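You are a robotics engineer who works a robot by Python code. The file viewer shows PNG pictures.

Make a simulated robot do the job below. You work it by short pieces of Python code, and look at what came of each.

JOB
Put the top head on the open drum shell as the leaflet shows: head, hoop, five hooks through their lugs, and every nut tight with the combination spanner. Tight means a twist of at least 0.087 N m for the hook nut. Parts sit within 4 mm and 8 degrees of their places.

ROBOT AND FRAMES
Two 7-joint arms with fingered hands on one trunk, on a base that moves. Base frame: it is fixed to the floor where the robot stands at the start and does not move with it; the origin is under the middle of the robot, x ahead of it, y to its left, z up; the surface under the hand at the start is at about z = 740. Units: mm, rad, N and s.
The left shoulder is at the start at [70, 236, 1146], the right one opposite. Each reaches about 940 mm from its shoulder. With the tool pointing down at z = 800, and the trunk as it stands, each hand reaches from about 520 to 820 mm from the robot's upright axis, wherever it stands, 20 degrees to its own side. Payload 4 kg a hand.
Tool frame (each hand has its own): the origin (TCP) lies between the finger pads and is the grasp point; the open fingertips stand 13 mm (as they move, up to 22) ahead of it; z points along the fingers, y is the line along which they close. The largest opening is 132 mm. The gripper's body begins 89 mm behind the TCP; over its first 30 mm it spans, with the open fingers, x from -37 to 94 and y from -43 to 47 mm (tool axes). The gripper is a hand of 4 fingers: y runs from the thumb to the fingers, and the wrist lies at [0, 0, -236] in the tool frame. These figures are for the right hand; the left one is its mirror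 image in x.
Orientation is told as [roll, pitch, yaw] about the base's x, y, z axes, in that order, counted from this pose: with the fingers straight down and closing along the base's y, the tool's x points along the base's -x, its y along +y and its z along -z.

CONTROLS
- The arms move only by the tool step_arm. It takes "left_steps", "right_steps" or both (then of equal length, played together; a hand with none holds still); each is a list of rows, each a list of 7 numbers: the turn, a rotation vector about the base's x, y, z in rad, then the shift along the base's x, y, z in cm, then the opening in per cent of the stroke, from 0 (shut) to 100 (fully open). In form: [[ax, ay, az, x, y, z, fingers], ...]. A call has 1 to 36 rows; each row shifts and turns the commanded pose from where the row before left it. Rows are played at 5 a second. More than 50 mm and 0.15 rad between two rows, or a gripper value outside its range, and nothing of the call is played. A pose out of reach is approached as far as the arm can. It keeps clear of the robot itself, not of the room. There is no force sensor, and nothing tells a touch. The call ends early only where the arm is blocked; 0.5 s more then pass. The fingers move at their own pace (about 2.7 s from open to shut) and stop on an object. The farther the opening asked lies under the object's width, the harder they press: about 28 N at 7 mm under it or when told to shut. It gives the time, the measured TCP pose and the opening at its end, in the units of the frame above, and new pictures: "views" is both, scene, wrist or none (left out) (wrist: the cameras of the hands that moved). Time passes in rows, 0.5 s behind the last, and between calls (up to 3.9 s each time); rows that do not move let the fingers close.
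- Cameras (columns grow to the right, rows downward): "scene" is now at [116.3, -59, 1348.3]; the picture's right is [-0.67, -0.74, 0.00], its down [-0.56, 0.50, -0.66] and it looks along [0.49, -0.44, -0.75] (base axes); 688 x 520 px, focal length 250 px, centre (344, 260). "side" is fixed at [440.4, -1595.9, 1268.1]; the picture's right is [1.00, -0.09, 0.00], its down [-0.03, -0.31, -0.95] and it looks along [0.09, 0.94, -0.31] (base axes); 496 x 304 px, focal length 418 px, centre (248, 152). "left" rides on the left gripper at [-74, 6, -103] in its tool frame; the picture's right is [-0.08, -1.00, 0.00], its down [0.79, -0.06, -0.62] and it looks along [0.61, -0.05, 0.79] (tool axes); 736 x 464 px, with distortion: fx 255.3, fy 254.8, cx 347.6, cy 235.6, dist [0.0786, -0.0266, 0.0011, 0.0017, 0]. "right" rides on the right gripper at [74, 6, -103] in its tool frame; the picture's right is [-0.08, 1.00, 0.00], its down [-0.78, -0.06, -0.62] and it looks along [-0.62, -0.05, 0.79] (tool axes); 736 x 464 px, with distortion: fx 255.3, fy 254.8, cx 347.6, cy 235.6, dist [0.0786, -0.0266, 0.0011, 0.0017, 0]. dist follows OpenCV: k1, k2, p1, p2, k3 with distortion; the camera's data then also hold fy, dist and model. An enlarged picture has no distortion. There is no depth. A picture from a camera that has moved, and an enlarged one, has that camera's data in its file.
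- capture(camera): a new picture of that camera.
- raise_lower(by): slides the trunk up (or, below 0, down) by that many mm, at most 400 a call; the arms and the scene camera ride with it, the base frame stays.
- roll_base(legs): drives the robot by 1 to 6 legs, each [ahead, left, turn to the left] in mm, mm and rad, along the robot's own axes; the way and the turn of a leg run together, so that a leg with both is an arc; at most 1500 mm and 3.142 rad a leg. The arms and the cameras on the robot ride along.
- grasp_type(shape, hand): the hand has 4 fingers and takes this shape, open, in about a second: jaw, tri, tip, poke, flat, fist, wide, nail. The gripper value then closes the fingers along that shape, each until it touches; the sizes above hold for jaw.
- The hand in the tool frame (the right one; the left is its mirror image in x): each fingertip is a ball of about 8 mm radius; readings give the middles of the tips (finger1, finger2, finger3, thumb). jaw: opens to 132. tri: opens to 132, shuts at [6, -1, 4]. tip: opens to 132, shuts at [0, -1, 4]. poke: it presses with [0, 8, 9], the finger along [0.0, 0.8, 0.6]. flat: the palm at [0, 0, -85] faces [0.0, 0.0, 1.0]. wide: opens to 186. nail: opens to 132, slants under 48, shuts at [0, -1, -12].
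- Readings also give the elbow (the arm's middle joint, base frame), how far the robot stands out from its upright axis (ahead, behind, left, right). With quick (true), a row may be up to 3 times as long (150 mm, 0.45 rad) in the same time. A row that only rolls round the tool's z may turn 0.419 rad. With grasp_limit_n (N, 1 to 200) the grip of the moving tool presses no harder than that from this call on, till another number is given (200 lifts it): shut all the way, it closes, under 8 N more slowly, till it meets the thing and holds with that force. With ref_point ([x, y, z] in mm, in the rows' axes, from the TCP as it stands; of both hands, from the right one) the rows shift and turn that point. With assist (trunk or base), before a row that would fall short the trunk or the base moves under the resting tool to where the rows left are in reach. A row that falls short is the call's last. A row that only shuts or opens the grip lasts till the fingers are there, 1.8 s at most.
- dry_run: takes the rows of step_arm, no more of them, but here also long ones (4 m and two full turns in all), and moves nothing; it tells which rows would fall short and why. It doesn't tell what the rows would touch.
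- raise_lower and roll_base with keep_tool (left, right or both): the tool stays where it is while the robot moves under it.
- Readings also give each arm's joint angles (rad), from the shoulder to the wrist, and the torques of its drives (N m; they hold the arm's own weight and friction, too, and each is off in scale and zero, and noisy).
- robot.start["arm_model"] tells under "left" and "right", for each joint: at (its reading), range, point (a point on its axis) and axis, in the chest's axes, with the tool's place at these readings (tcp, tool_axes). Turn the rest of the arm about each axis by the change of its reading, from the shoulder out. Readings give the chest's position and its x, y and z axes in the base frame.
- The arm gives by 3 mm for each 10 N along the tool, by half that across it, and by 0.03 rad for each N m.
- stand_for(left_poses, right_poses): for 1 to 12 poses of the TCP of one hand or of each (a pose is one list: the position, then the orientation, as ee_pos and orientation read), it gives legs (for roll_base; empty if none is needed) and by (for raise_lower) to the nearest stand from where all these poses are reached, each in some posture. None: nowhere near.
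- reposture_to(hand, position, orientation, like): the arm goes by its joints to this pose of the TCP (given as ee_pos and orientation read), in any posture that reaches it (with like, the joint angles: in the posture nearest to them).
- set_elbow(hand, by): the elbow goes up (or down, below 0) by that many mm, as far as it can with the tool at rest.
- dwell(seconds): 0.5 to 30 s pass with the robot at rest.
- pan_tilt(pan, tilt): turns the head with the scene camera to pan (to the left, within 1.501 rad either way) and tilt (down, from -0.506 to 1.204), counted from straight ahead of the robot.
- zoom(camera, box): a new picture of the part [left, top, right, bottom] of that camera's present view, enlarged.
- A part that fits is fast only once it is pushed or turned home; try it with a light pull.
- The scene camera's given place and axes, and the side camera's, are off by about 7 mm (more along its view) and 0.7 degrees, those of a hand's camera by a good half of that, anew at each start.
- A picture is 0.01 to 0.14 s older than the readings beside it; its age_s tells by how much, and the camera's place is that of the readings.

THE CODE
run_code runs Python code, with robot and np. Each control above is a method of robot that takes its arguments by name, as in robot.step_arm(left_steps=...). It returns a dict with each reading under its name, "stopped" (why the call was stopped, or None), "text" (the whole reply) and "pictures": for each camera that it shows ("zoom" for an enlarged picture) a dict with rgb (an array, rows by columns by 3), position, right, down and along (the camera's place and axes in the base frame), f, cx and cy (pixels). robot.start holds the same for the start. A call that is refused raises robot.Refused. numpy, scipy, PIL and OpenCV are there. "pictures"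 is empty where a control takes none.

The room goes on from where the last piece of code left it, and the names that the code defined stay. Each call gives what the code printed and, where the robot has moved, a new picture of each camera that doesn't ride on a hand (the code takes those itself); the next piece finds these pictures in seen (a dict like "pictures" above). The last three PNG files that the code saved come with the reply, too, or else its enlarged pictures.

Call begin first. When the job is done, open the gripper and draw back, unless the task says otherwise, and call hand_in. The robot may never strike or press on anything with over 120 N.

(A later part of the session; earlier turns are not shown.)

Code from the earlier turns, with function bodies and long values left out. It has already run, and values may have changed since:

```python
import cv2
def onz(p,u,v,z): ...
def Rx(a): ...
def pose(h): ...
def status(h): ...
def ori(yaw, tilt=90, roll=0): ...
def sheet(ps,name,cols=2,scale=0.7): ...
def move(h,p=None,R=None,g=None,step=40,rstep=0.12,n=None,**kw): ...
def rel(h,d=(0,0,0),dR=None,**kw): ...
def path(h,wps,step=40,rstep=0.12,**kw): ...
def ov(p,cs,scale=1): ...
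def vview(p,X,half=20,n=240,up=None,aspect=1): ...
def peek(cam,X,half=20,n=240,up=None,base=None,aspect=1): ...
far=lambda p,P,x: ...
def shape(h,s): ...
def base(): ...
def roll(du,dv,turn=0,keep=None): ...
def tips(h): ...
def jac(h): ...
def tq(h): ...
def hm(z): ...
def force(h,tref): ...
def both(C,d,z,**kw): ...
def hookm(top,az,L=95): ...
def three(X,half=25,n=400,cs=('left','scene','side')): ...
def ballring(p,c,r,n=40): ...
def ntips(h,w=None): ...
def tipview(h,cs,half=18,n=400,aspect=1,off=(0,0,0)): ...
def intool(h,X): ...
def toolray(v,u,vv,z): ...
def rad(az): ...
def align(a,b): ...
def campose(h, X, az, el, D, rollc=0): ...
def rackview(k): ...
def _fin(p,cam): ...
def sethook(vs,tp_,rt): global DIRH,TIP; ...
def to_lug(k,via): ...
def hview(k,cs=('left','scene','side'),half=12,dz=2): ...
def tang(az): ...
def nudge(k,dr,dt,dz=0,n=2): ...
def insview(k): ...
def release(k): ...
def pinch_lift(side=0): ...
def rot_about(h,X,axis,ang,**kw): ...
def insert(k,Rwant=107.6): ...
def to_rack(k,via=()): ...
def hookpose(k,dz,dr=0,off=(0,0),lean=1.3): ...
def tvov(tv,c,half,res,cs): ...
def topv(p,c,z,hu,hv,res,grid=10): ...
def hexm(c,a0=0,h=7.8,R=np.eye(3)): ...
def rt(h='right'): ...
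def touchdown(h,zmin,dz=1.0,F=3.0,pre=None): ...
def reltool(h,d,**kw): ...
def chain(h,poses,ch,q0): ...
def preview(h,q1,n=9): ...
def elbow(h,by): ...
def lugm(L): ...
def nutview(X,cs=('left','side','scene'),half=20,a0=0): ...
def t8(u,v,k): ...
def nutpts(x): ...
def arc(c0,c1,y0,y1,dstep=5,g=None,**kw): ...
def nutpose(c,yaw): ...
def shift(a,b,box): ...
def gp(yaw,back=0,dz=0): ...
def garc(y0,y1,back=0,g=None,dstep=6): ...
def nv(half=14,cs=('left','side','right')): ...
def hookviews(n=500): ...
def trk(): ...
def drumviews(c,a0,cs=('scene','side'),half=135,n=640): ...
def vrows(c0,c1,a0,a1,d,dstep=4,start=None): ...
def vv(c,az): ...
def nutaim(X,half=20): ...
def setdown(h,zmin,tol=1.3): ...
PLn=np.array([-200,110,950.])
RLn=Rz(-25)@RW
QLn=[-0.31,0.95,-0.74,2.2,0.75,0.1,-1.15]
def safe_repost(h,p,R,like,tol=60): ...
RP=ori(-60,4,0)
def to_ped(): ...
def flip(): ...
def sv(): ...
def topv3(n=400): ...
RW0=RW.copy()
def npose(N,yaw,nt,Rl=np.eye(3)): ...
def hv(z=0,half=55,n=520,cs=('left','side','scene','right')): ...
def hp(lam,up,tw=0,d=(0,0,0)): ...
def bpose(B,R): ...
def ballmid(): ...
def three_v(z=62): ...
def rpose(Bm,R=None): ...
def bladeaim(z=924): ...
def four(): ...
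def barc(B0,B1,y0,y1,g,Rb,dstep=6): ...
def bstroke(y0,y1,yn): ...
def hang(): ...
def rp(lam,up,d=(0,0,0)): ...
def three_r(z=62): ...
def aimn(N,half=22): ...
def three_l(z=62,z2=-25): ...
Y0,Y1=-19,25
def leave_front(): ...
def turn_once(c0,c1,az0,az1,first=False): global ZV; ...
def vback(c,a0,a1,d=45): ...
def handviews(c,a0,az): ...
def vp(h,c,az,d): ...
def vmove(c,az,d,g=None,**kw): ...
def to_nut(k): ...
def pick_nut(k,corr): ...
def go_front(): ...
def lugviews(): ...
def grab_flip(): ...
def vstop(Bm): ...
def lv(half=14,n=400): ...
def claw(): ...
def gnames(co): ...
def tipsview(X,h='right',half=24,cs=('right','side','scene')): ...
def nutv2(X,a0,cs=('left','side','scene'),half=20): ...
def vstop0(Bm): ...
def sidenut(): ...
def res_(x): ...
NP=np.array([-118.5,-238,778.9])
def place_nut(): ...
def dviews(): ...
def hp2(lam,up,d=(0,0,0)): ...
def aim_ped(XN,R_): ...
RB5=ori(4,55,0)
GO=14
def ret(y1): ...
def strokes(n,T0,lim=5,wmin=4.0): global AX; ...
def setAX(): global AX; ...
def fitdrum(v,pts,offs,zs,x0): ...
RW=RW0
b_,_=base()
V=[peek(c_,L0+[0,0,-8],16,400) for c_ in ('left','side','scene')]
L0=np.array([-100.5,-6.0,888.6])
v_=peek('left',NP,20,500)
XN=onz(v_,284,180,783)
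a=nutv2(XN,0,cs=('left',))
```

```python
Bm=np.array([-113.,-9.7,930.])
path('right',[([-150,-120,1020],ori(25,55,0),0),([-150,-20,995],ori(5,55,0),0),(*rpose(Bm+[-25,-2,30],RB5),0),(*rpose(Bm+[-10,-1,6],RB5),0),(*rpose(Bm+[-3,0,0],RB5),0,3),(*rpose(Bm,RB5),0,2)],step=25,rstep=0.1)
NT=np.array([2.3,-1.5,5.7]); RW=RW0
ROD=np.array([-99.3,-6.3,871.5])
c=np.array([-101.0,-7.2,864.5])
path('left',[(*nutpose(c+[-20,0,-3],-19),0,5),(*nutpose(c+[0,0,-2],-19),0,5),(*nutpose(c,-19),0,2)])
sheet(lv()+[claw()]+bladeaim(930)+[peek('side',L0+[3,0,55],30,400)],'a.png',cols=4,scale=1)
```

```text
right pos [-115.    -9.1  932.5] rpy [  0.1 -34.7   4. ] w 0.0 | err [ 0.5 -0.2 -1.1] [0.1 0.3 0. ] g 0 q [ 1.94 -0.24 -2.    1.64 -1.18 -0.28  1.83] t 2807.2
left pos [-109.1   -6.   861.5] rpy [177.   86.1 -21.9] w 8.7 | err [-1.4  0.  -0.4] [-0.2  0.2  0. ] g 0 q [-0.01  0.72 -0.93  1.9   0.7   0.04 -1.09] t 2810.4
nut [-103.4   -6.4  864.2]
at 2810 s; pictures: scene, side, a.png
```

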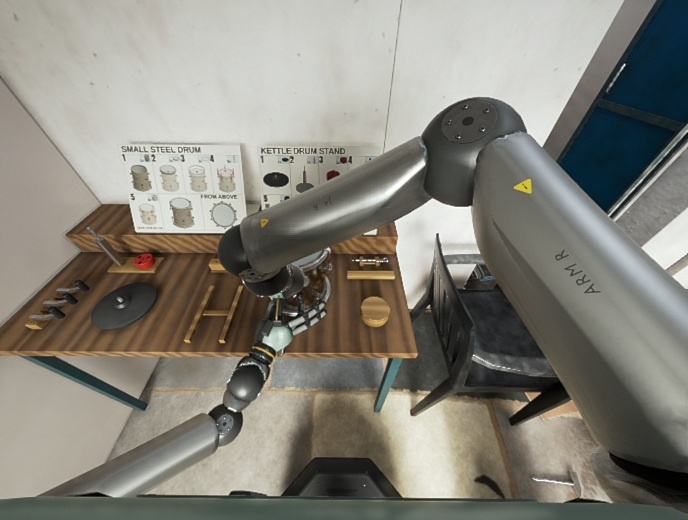

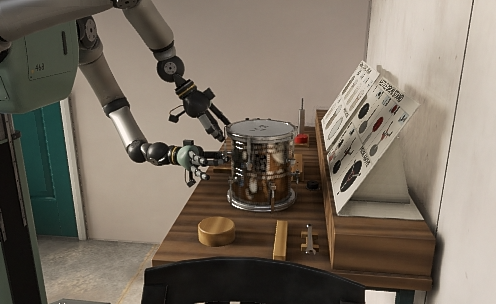

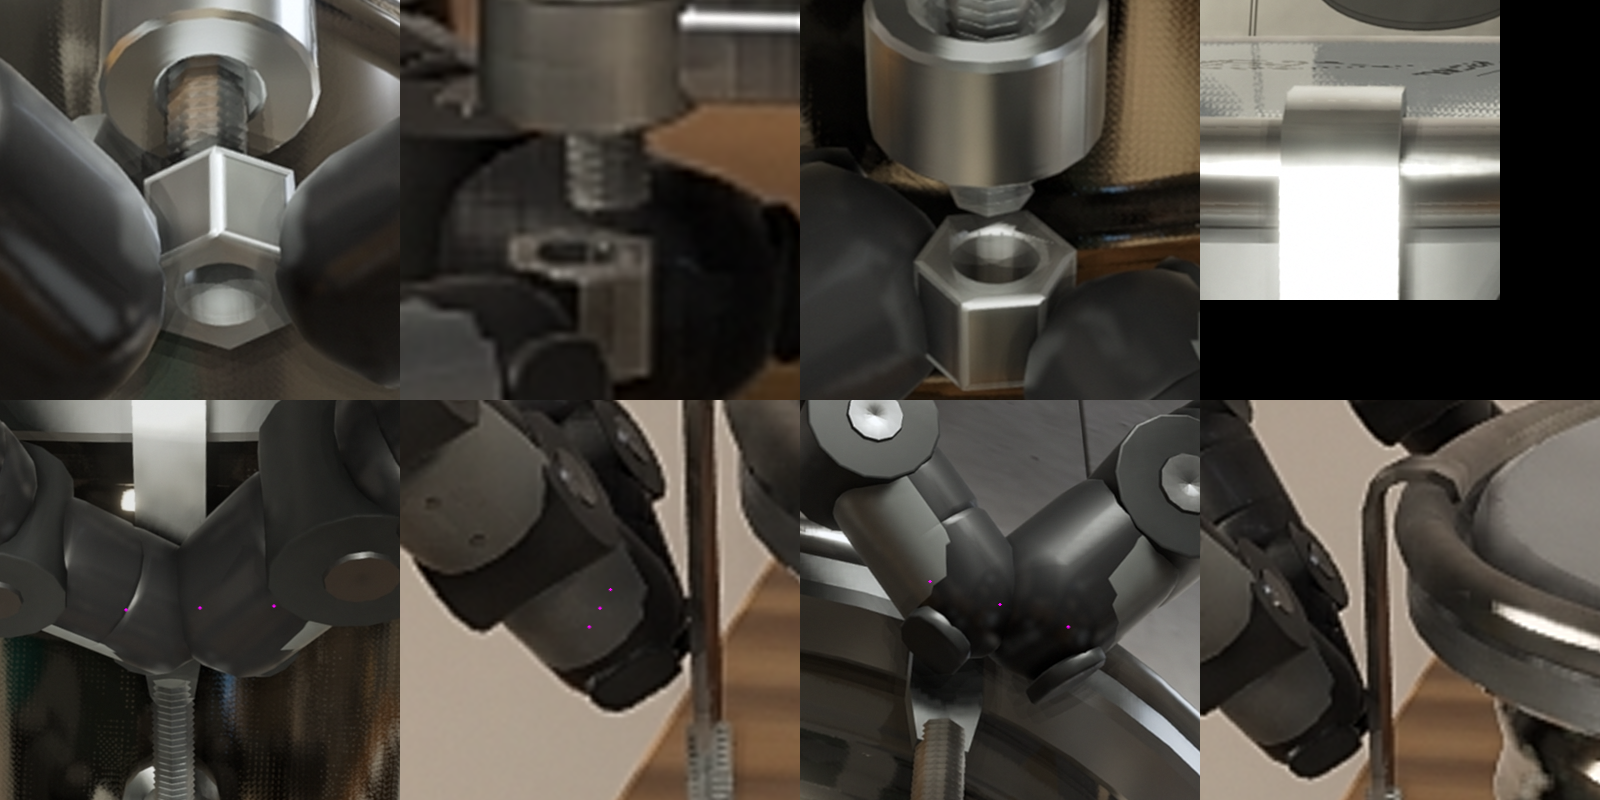

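```python
rel('right',[0,1.4,0],n=2,q=True); rel('right',[3.8,0.3,0],n=4)
c=c+[2.1,0.4,0.8]; move('left',*nutpose(c,-19),n=2,q=True)
sheet(lv()+[claw()]+bladeaim(930)+[peek('side',L0+[3,0,55],30,400)],'a.png',cols=4,scale=1)
```

```text
right pos [-112.1   -7.1  933.4] rpy [ -0.  -34.8   4.2] w 0.0 | err [-0.3  0.1 -0.2] [-0.   0.2  0.2] g 0 q [ 1.93 -0.25 -2.    1.63 -1.18 -0.27  1.81] t 2812.1
nut [-100.7   -5.5  865. ]
at 2813 s; pictures: scene, side, a.png
```

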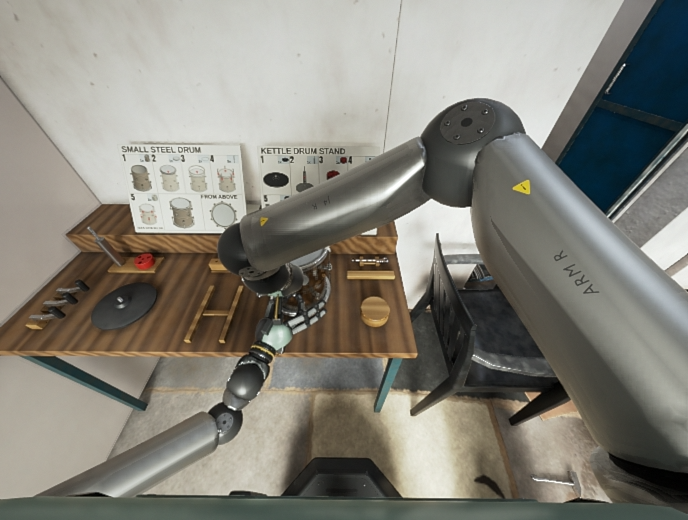

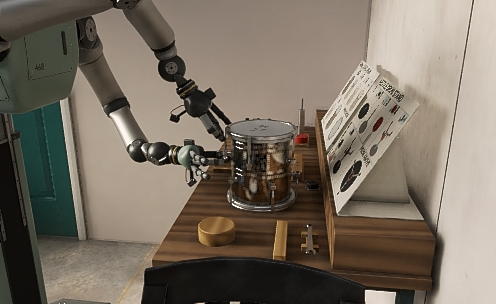

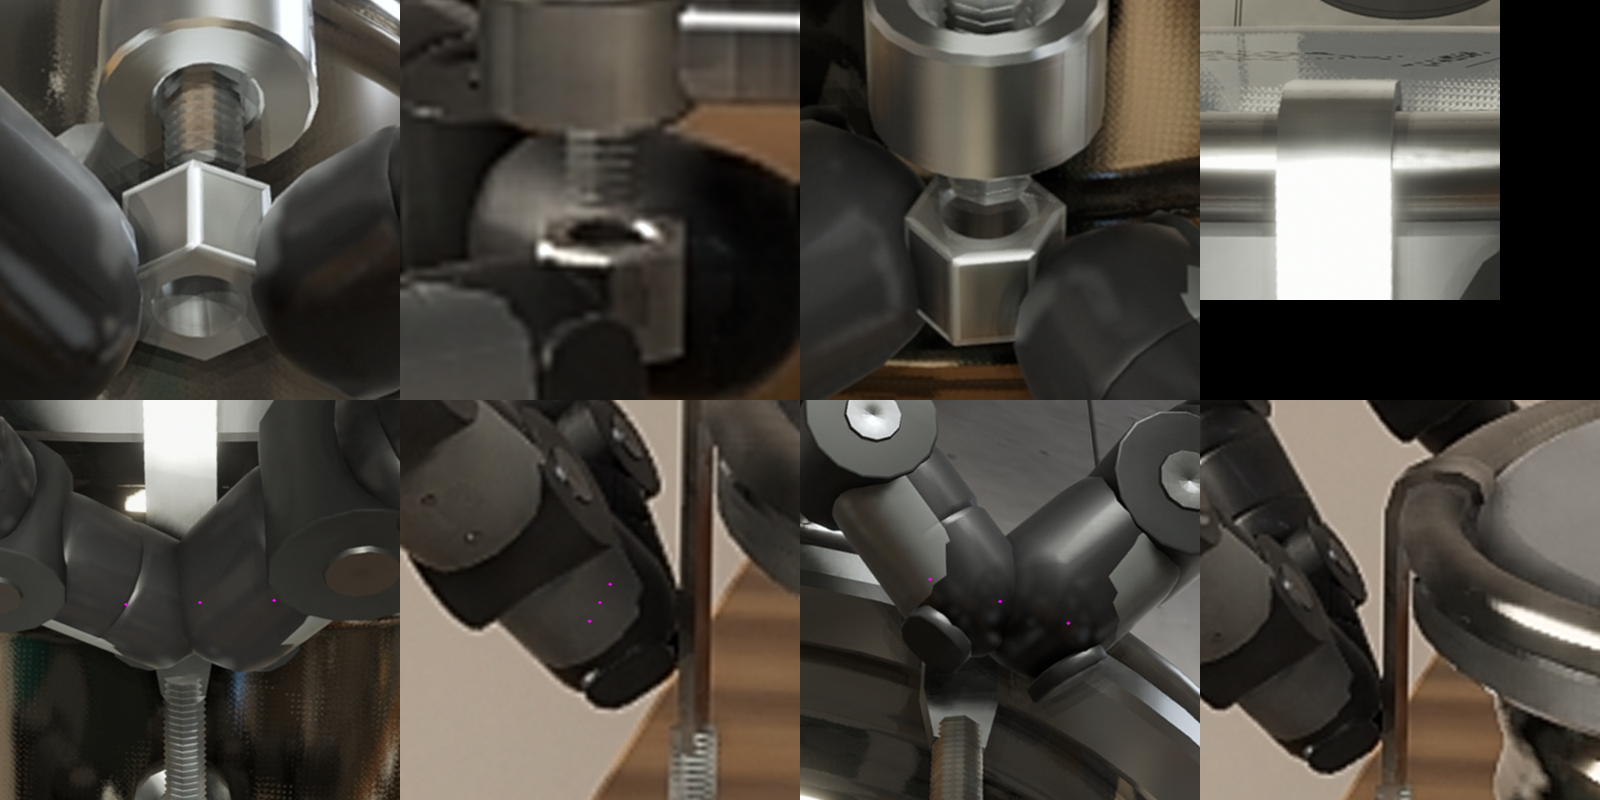

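```python
c=c+[-0.3,-0.6,0]; move('left',*nutpose(c,-19),n=2,q=True)
c=c+[0,0,3.6]; move('left',*nutpose(c,-19),n=4,q=True)
a=lv()+[claw()]
c=c+[0,0,1.8]; move('left',*nutpose(c,-19),n=3)
sheet(a+lv()+[claw()],'a.png',cols=4,scale=1)
```

```text
nut [-99.7  -7.1 868.6]
left pos [-106.2   -6.2  869.2] rpy [177.4  86.1 -21.5] w 8.6 | err [-0.3  0.1  1.1] [-0.1  0.2  0.1] g 0 q [-0.01  0.72 -0.93  1.91  0.69  0.02 -1.09] t 2815.0
nut [-100.4   -6.6  871.9]
at 2815 s; pictures: scene, side, a.png
```

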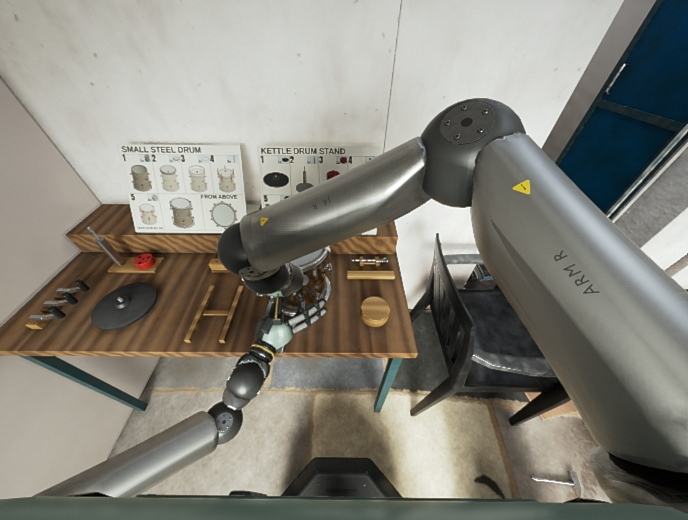

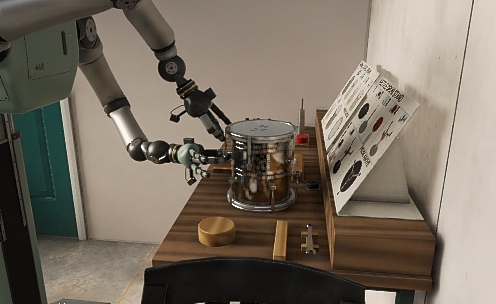

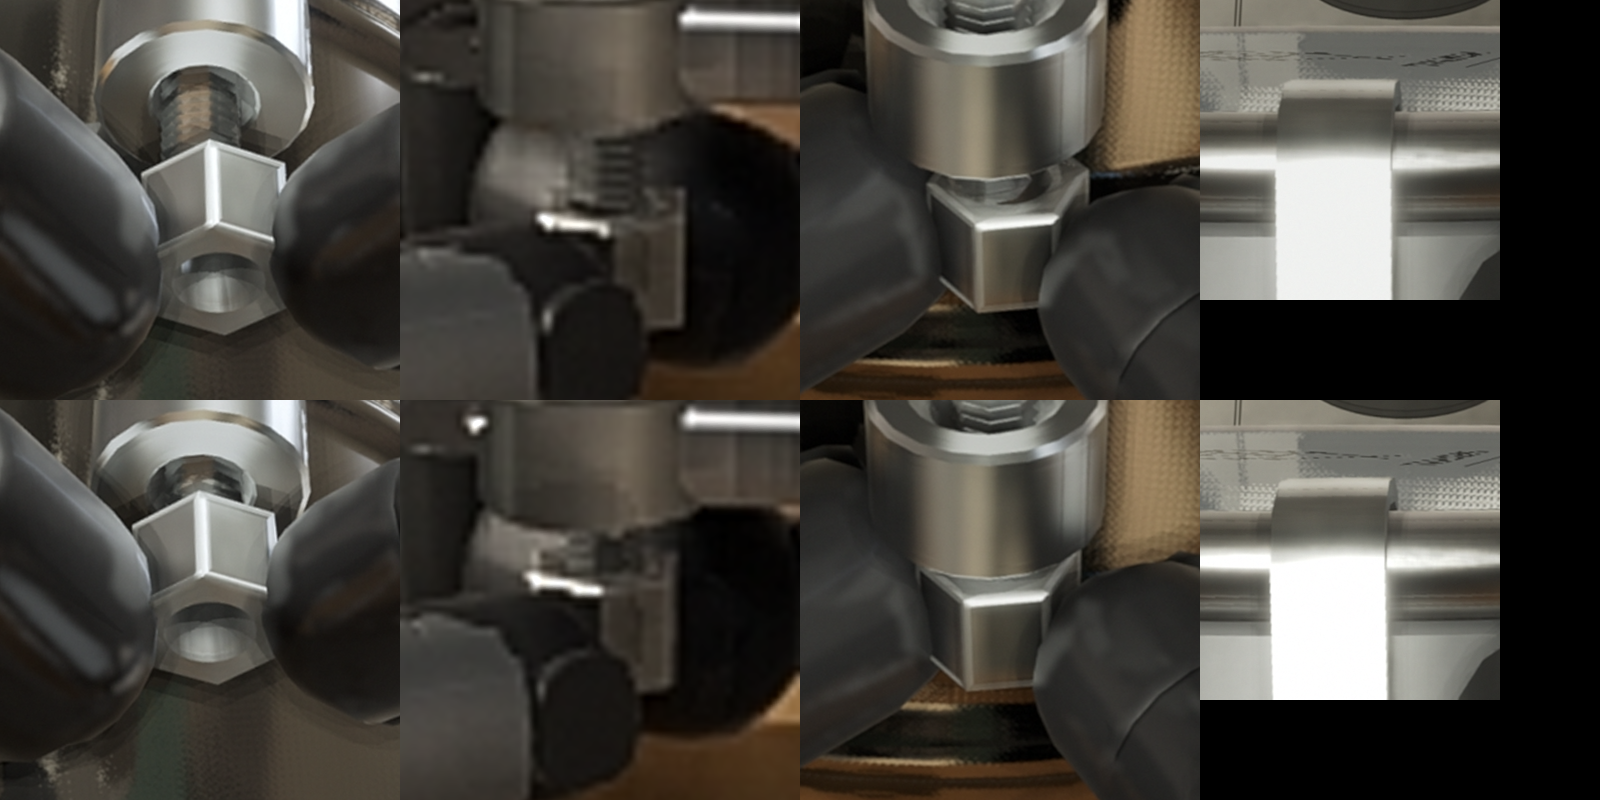

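```python
RW=Rx(3)@RW0
c=c+[0,0.2,0.7]; move('left',*nutpose(c,-19),n=2,q=True)
a=lv()+[claw()]
c=c+[0,0,0.7]; move('left',*nutpose(c,-19),n=2)
sheet(a+lv()+[claw()],'a.png',cols=4,scale=1)
```

```text
nut [-100.    -5.7  870.7]
left pos [-105.1   -5.7  869.7] rpy [-145.    85.1   15.9] w 8.5 | err [0.7 0.2 0.3] [-0.2  0.   0. ] g 0 q [-0.    0.73 -0.93  1.91  0.7   0.02 -1.14] t 2816.1
nut [-99.5  -6.3 872.5]
at 2816 s; pictures: scene, side, a.png
```

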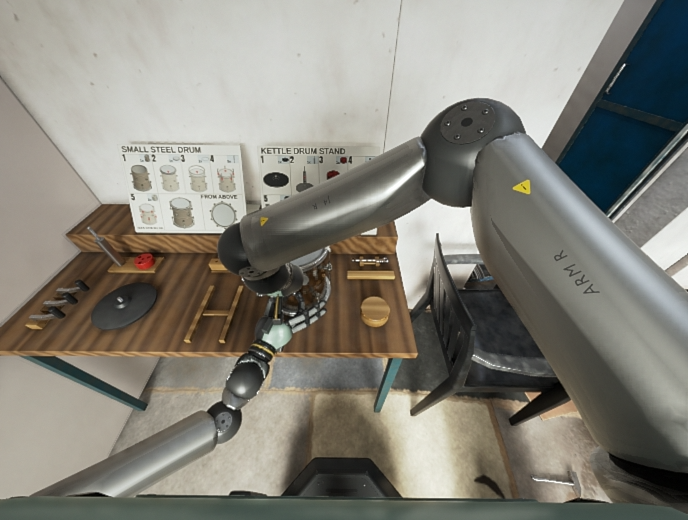

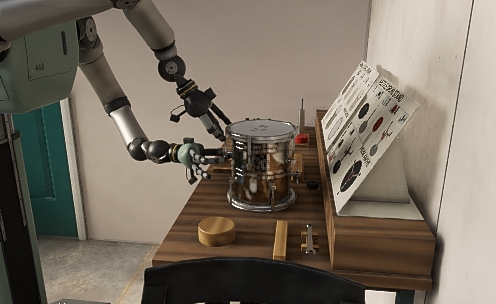

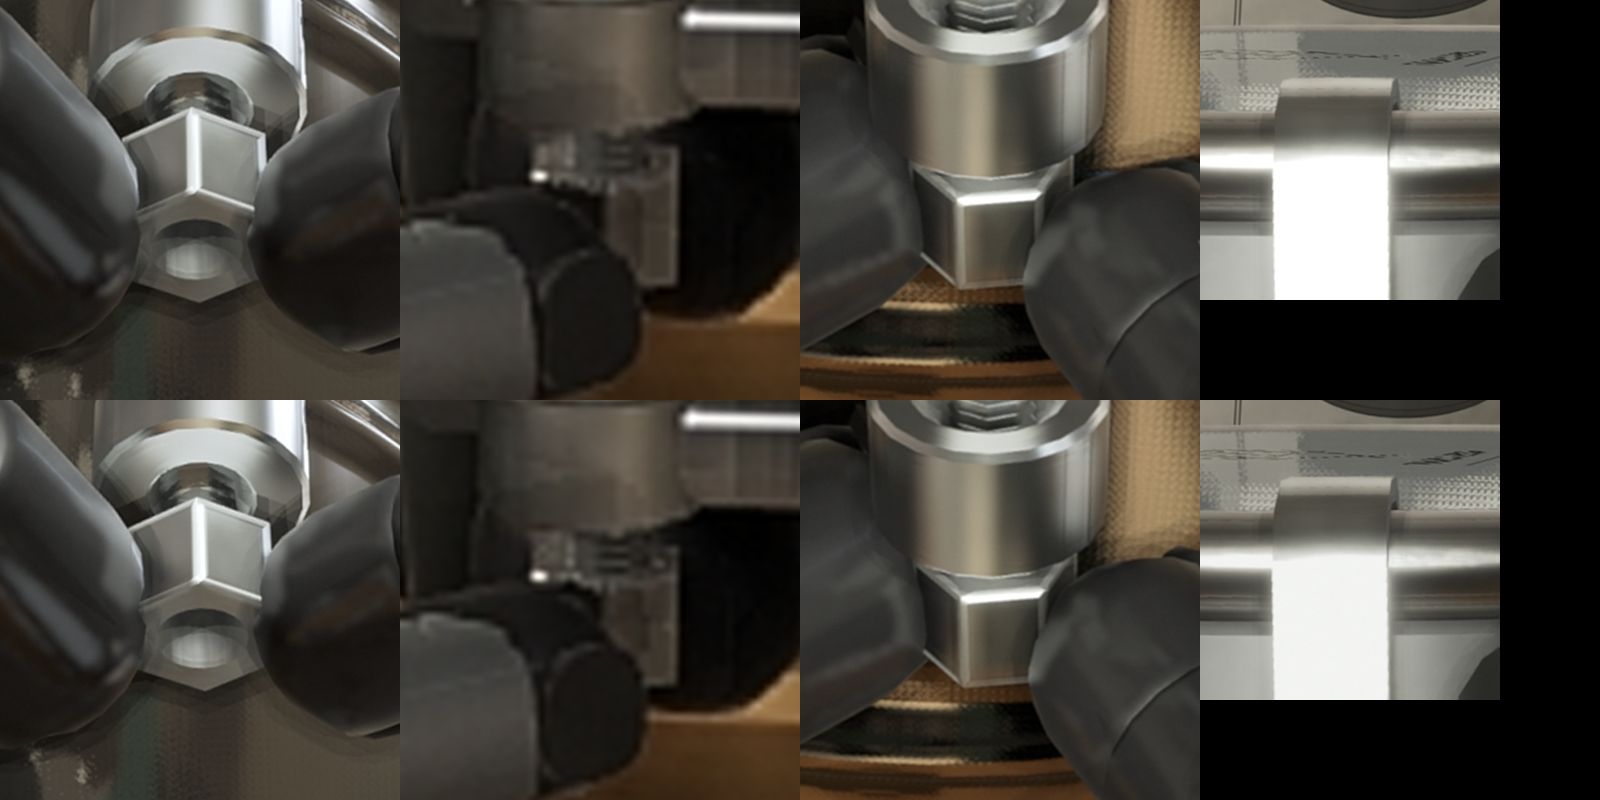

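```python
c=c+[0,0,0.8]; move('left',*nutpose(c,-19),n=2,q=True)
a=lv()+[claw()]
c1=c+[0,0,-0.4]
arc(c,c1,-19,8); c=c1; status('left')
sheet(a+lv()+[claw()],'a.png',cols=4,scale=1)
```

```text
nut [-101.    -6.7  874. ]
left pos [-104.4   -8.4  871. ] rpy [-143.6   85.1   44.1] w 8.0 | err [ 1.2 -0.2  1. ] [-0.1  0.  -0.2] g 0 q [-0.04  0.32 -0.94  1.82  1.1  -0.04 -1.53] t 2818.3
nut [-99.2  -6.3 873.8]
at 2818 s; pictures: scene, side, a.png
```

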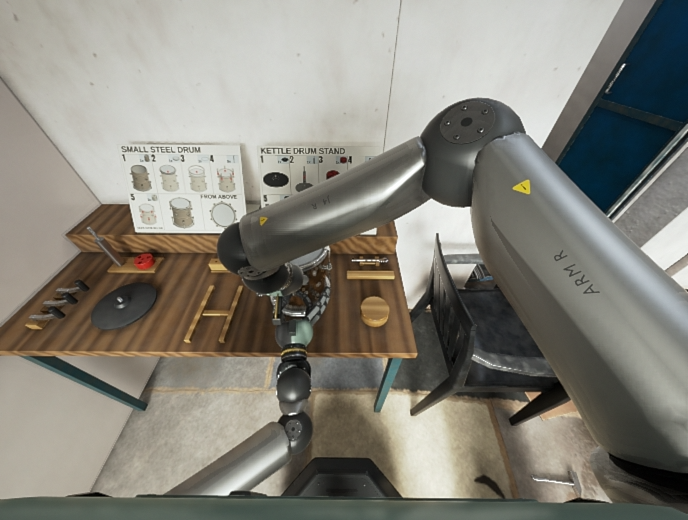

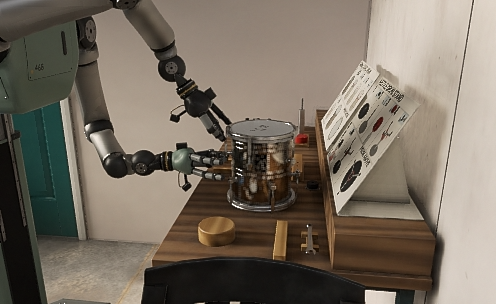

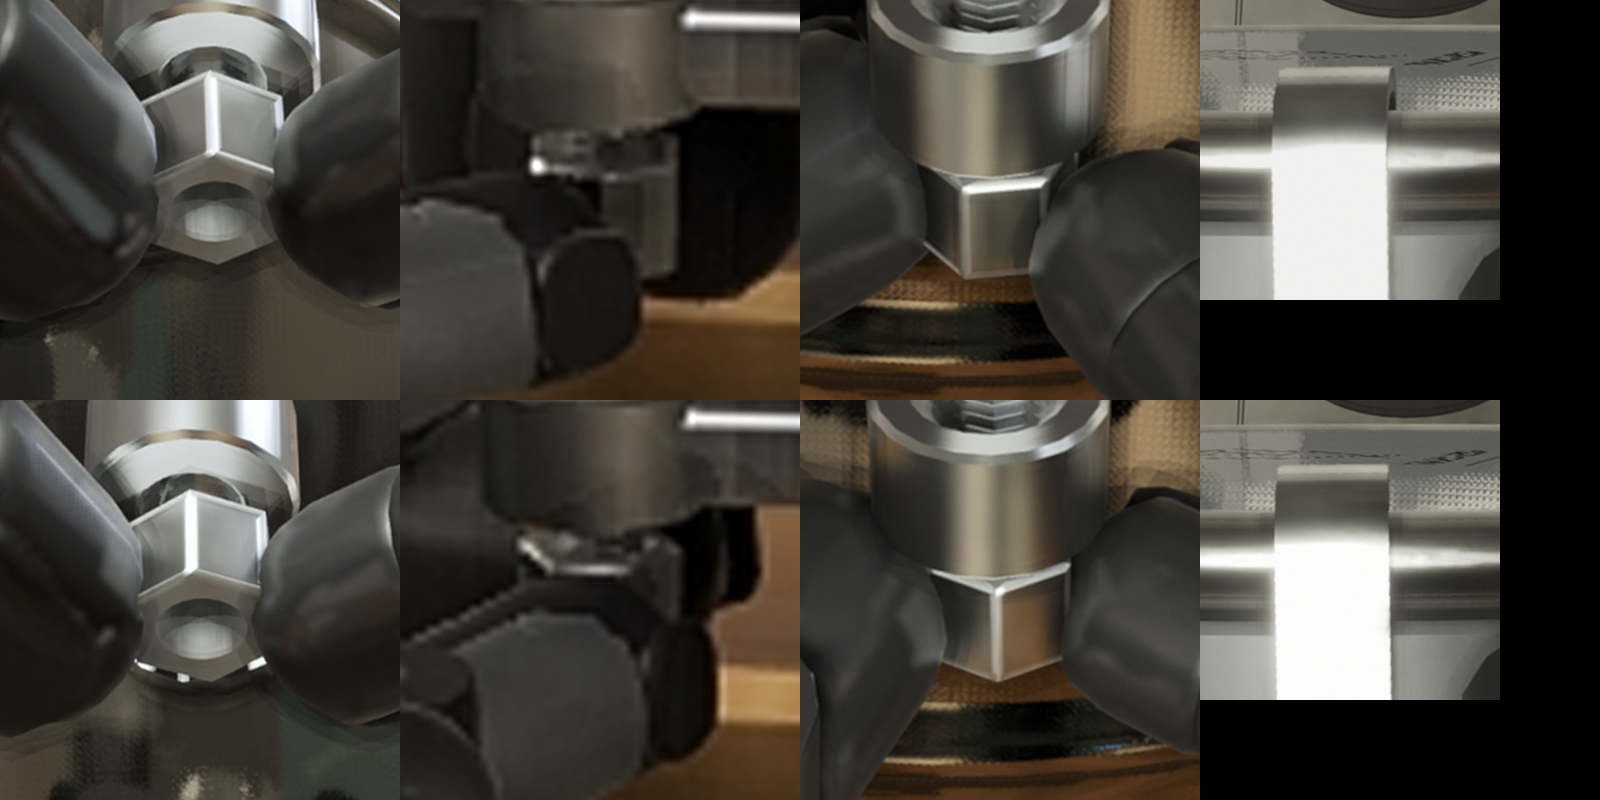

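```python
c1=c+[0,0.3,-0.7]
arc(c,c1,8,34); c=c1; status('left')
a=[sidenut(),claw()]
c=c+[0,0,-0.8]; move('left',*nutpose(c,34),n=2); a+=[sidenut(),claw()]
c=c+[0,0,-0.8]; move('left',*nutpose(c,34),n=2); a+=[sidenut(),claw()]
sheet(a[0::2]+a[1::2],'a.png',cols=3,scale=1)
```

```text
left pos [-104.3  -11.1  869. ] rpy [-143.1   84.9   70.8] w 8.8 | err [ 0.1 -1.5 -0.6] [ 0.1 -0.1  0. ] g 0 q [ 0.04 -0.12 -0.84  1.48  1.44  0.12 -1.65] t 2819.9
left pos [-104.   -10.6  868.7] rpy [-143.4   84.9   70.3] w 8.8 | err [ 0.4 -1.  -0.1] [ 0.1 -0.1 -0.3] g 0 q [ 0.04 -0.12 -0.84  1.48  1.43  0.12 -1.65] t 2820.5
left pos [-103.9  -10.6  868.6] rpy [-143.3   84.9   70.5] w 9.1 | err [ 0.5 -1.   0.6] [ 0.1 -0.1 -0.1] g 0 q [ 0.04 -0.12 -0.84  1.48  1.43  0.12 -1.65] t 2821.4
at 2822 s; pictures: scene, side, a.png
```

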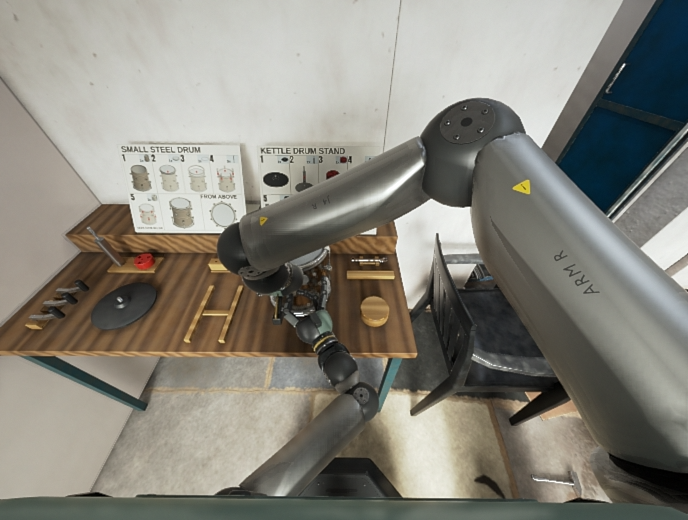

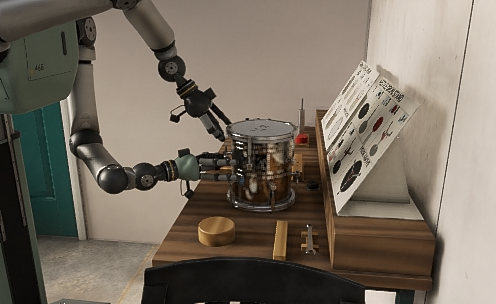

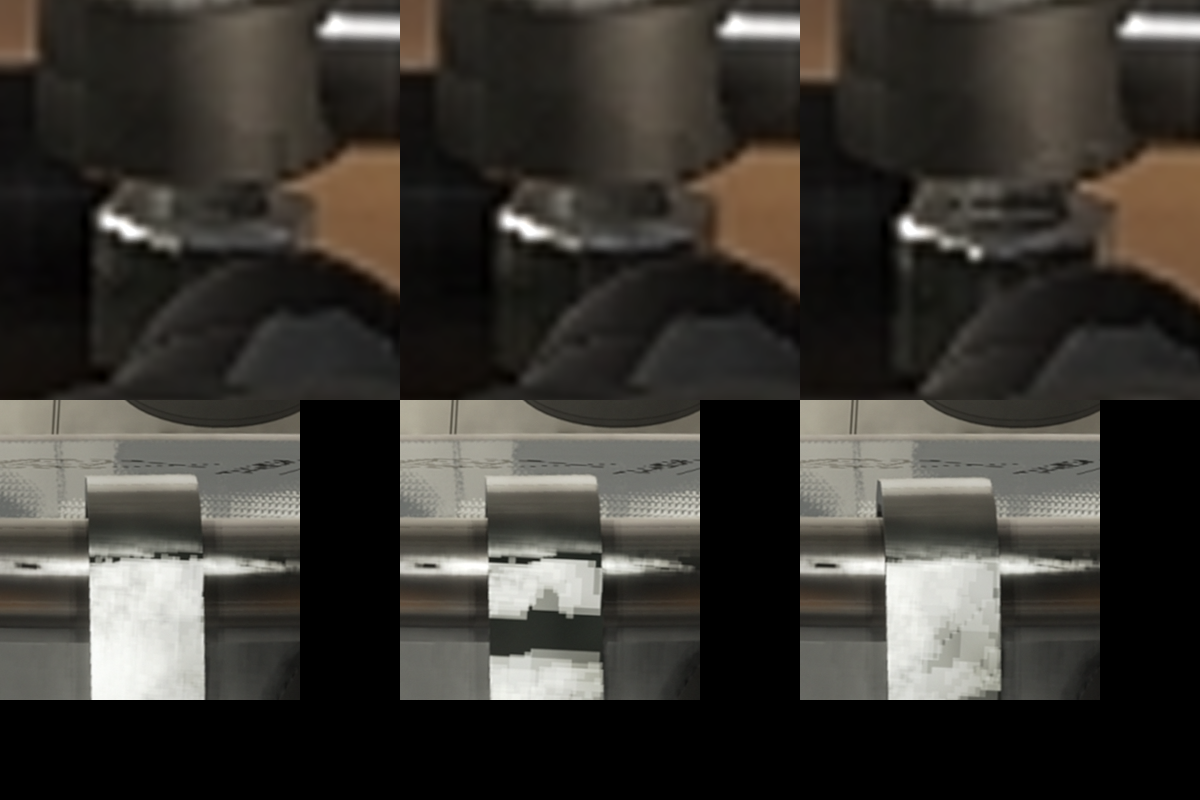

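```python
move('left',g=GO,n=4,q=True)
a=four()
RW=Rx(0.5)@RW0
AX=np.array([-99.3,-6.6,871.5])
path('left',[(*gp(30,1,-2),GO,1),(*gp(25,3,-1),GO,1)]+ret(22),q=True); status('left')
sheet(a+nv()+[claw()],'a.png',cols=4,scale=1)
```

```text
left pos [-102.9   -6.1  870.7] rpy [-175.8   85.9  -14.6] w 17.2 | err [ 0.8  0.4 -0.3] [-0.2 -0.   0.3] g 14 q [-0.09  0.66 -0.79  1.92  0.59  0.04 -1.15] t 2826.2
at 2826 s; pictures: scene, side, a.png
```

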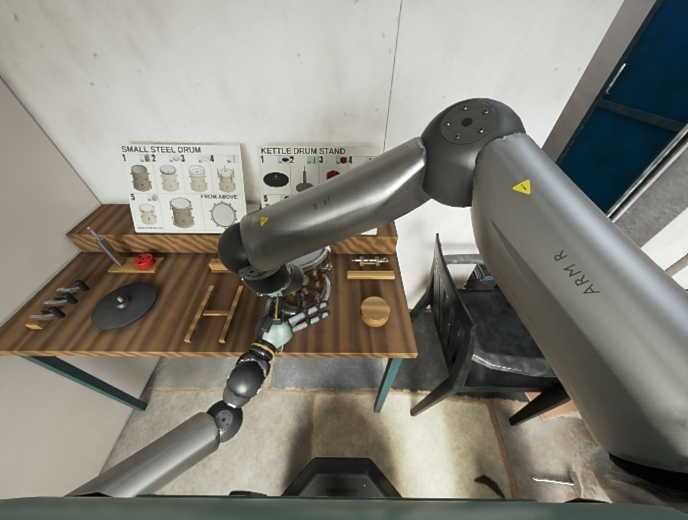

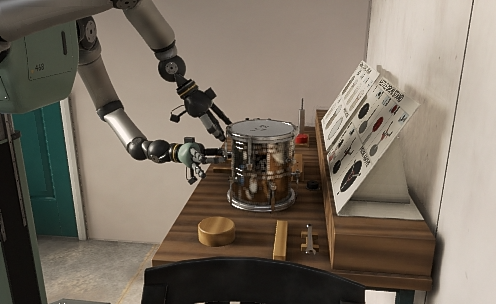

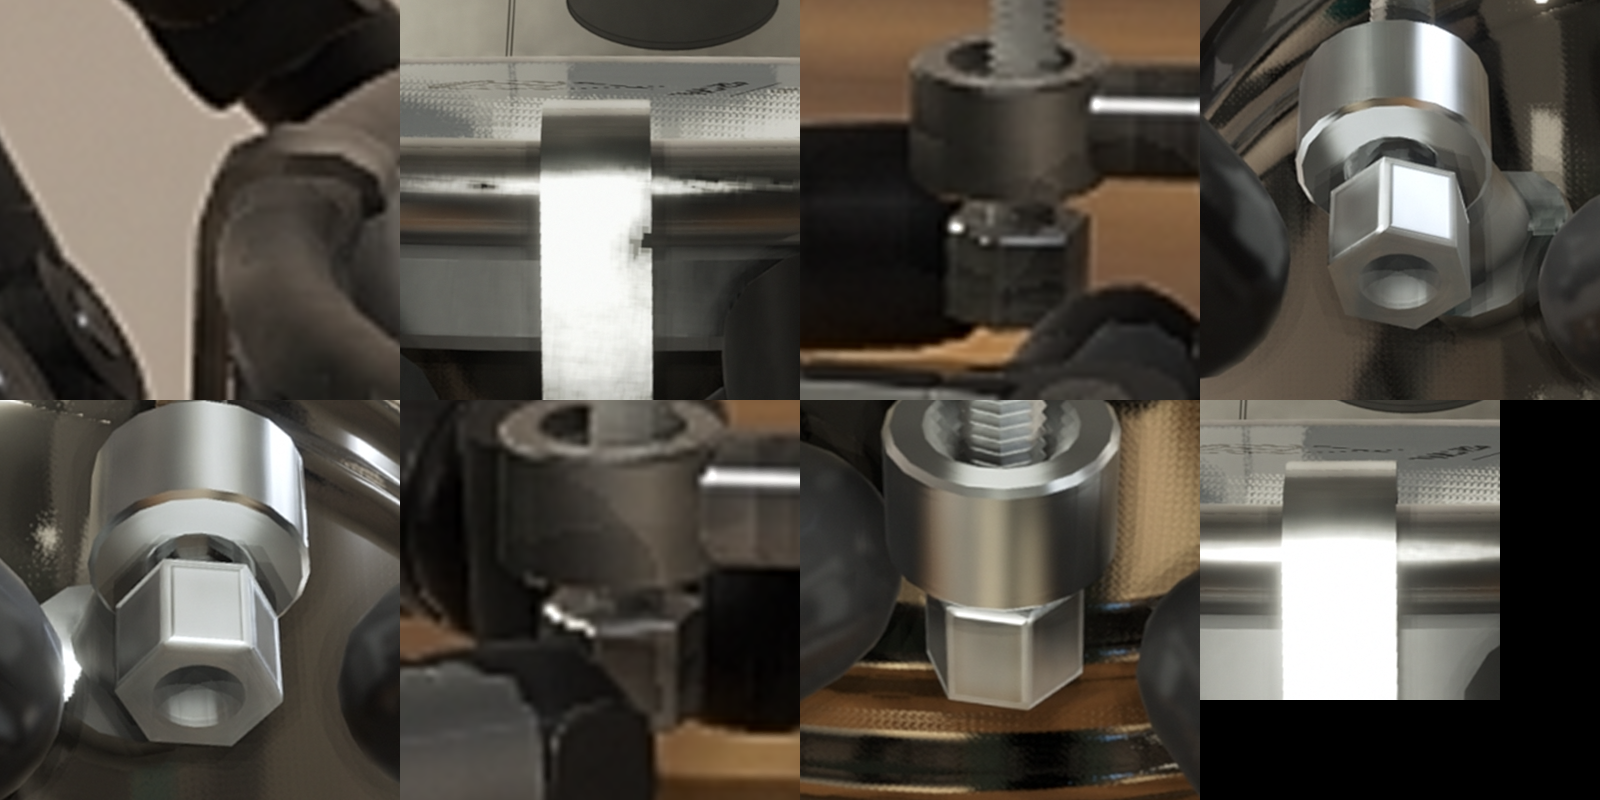

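```python
T0=(-103.4,-5.8,871.6)
strokes(14,T0)
sheet(nv()+[claw()]+hookviews(400)+[sidenut()],'a.png',cols=4,scale=1)
```

```text
narrow
w [6.2, 4.5, 4.7, 3.1] zend [872.1, 870.4, 873.0, 871.9] mean e [0.3 0.3 0.6] AX [-98.8  -6.1 874.1]
at 2855 s; pictures: scene, side, a.png
```

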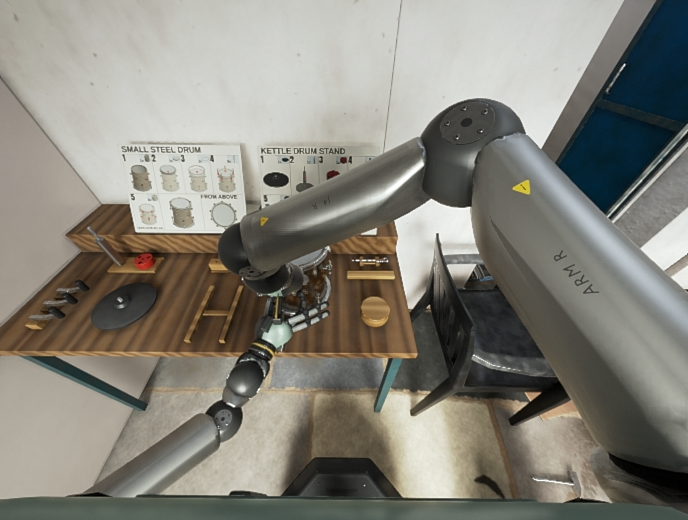

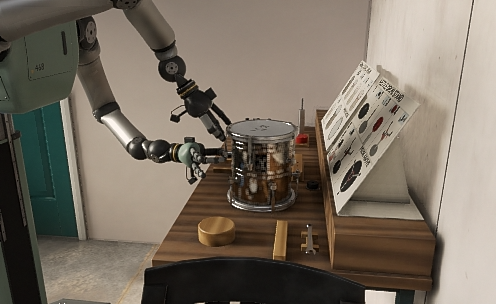

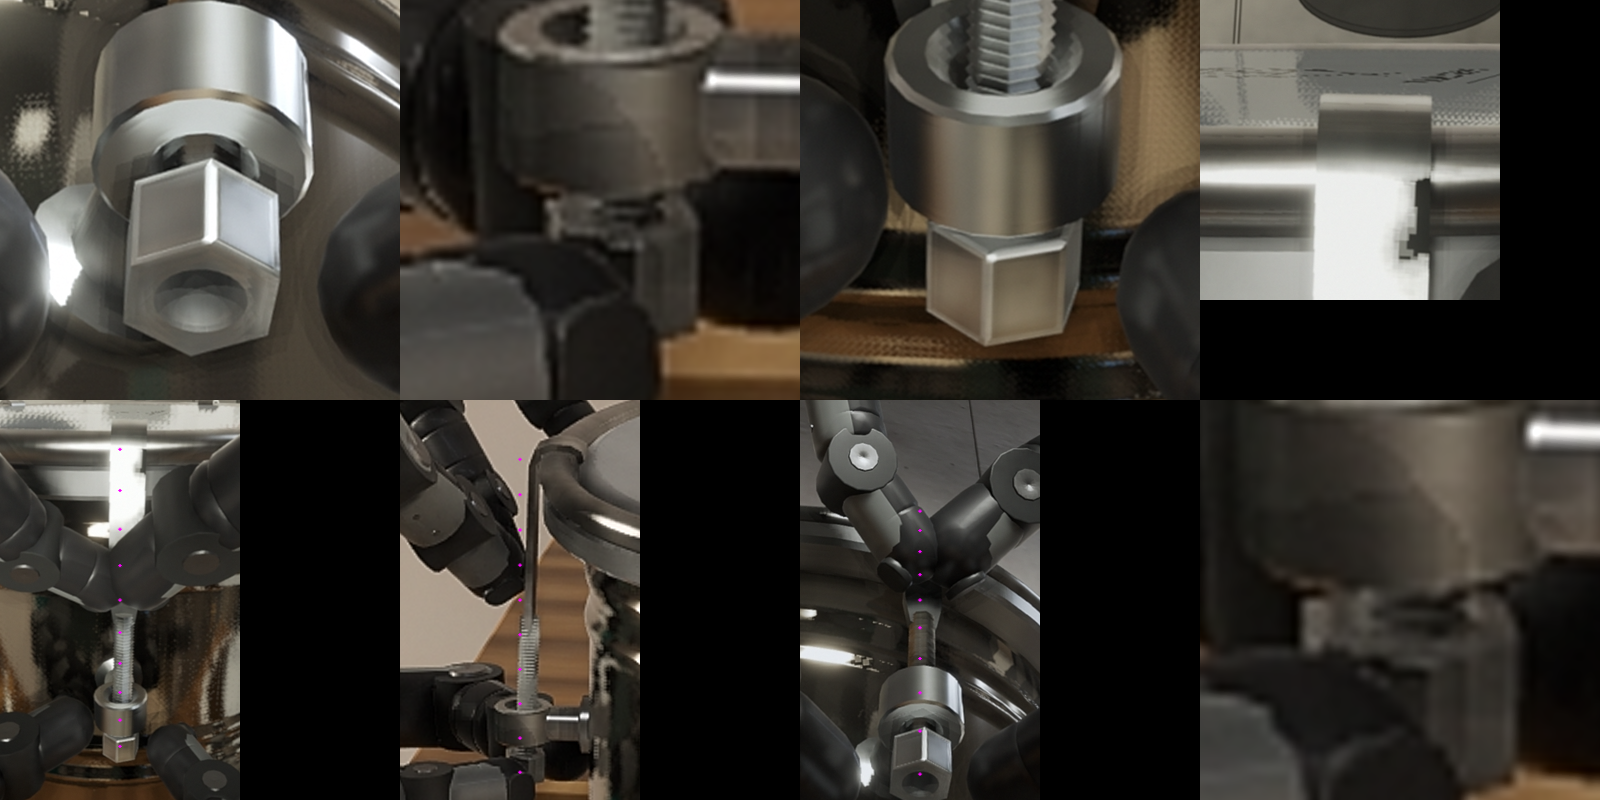

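```python
T0=(-103.0,-5.8,871.0)
strokes(12,T0,wmin=2.5)
sheet(nv()+[claw()]+hookviews(400)+[sidenut()],'a.png',cols=4,scale=1)
```

```text
w [4.9, 6.3, 5.5, 7.4, 6.1, 8.3, 5.1, 6.7, 8.2, 5.2, 4.3, 3.6] zend [872.2, 871.8, 871.7, 870.6, 871.6, 871.7, 870.0, 872.0, 870.9, 871.1, 871.0, 870.8] mean e [-0.  -0.2  0.4] AX [-98.8  -7.3 880.6]
at 2942 s; pictures: scene, side, a.png
```

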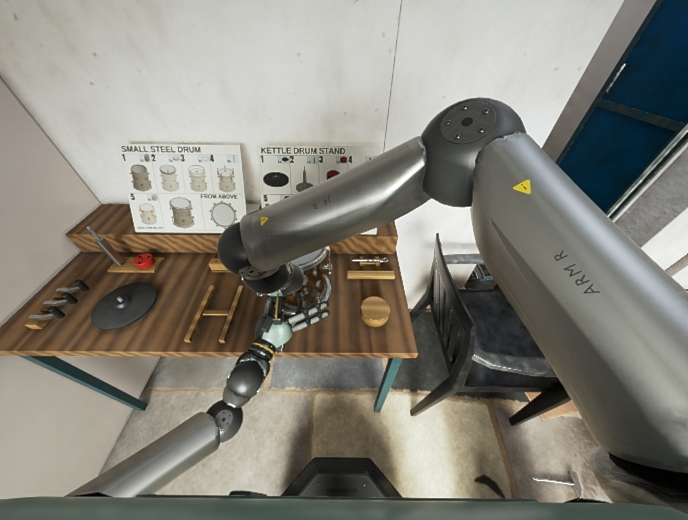

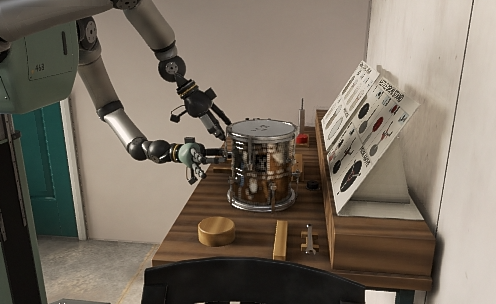

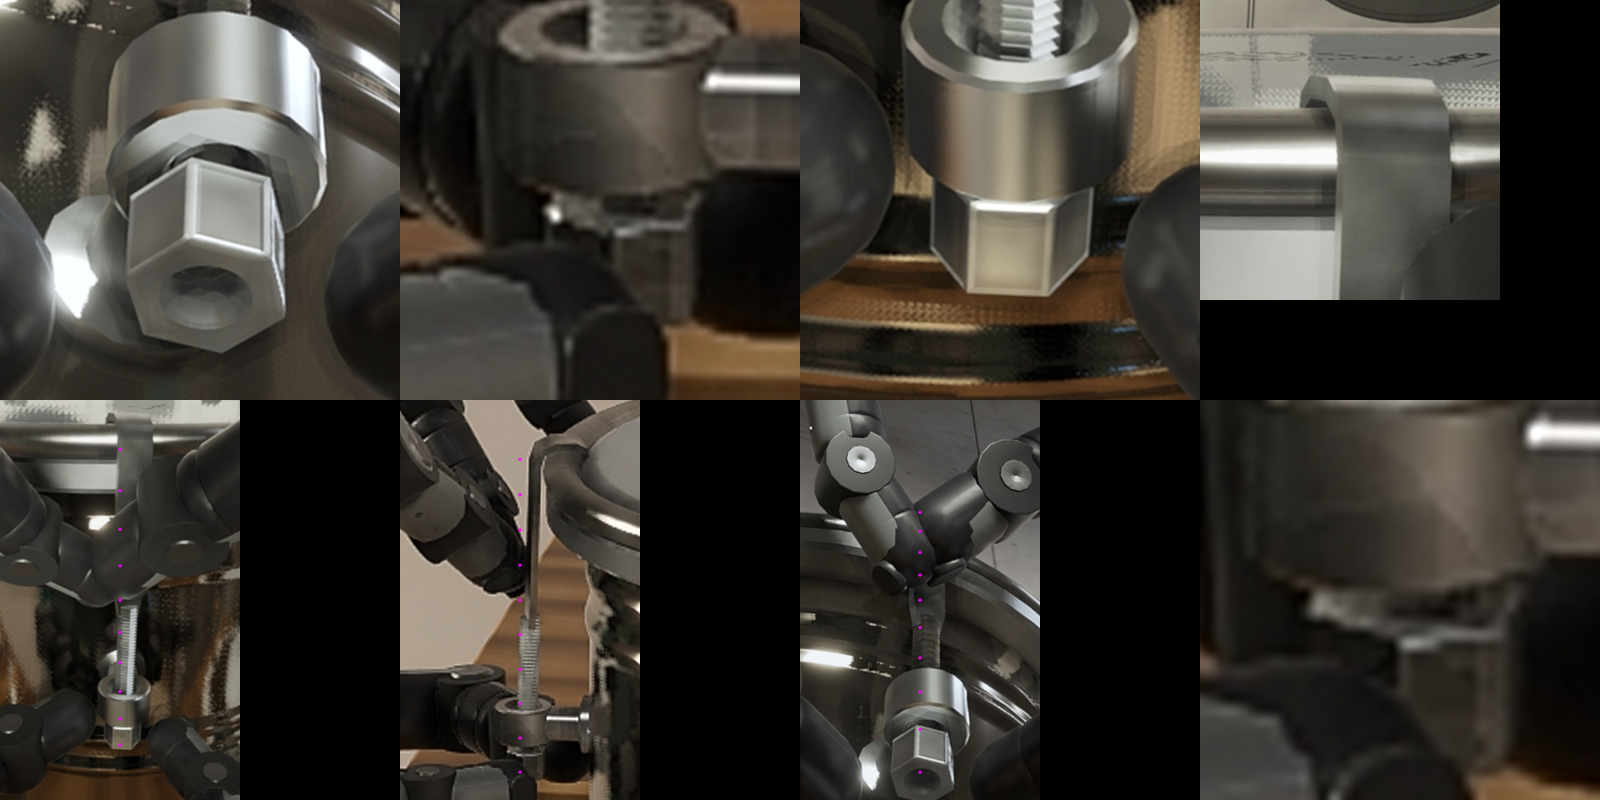

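```python
def one_stroke(T0,lim=5):
    global AX
    e=np.array(T0)-pose('left')[0]; AX=AX+np.clip(e*[0.4,0.4,0.6],-1.3,1.3)+[0,0,0.3]
    a=nv()
    path('left',[(*gp(Y0),GO,1),(None,None,0,1),(None,None,0,2)],grasp_limit_n=lim); b=nv()
    path('left',garc(Y0,Y1,0,0)); c_=nv()
    path('left',[(None,None,GO,1),(None,None,GO,1)]+ret(Y1),q=True); d=nv()
    return [x[j] for j in (0,2,1) for x in (a,b,c_,d)]
sheet(one_stroke((-103.0,-5.8,871.6)),'a.png',cols=4,scale=0.9)
```

```text
left pos [-103.9   -5.3  871.8] rpy [-176.4   85.9  -15. ] w 8.8 | err [-0.1  2.  -9.7] [-0.2  0.   0.4] g 0 q [-0.09  0.66 -0.79  1.93  0.59  0.03 -1.15] t 2943.7
left pos [-101.8   -9.5  872.3] rpy [-172.1   86.1   33.5] w 8.6 | err [ 1.3  0.5 -9.6] [-0.   0.2  0.6] g 0 q [-0.08 -0.04 -0.78  1.65  1.21  0.13 -1.66] t 2946.0
at 2954 s; pictures: scene, side, a.png
```

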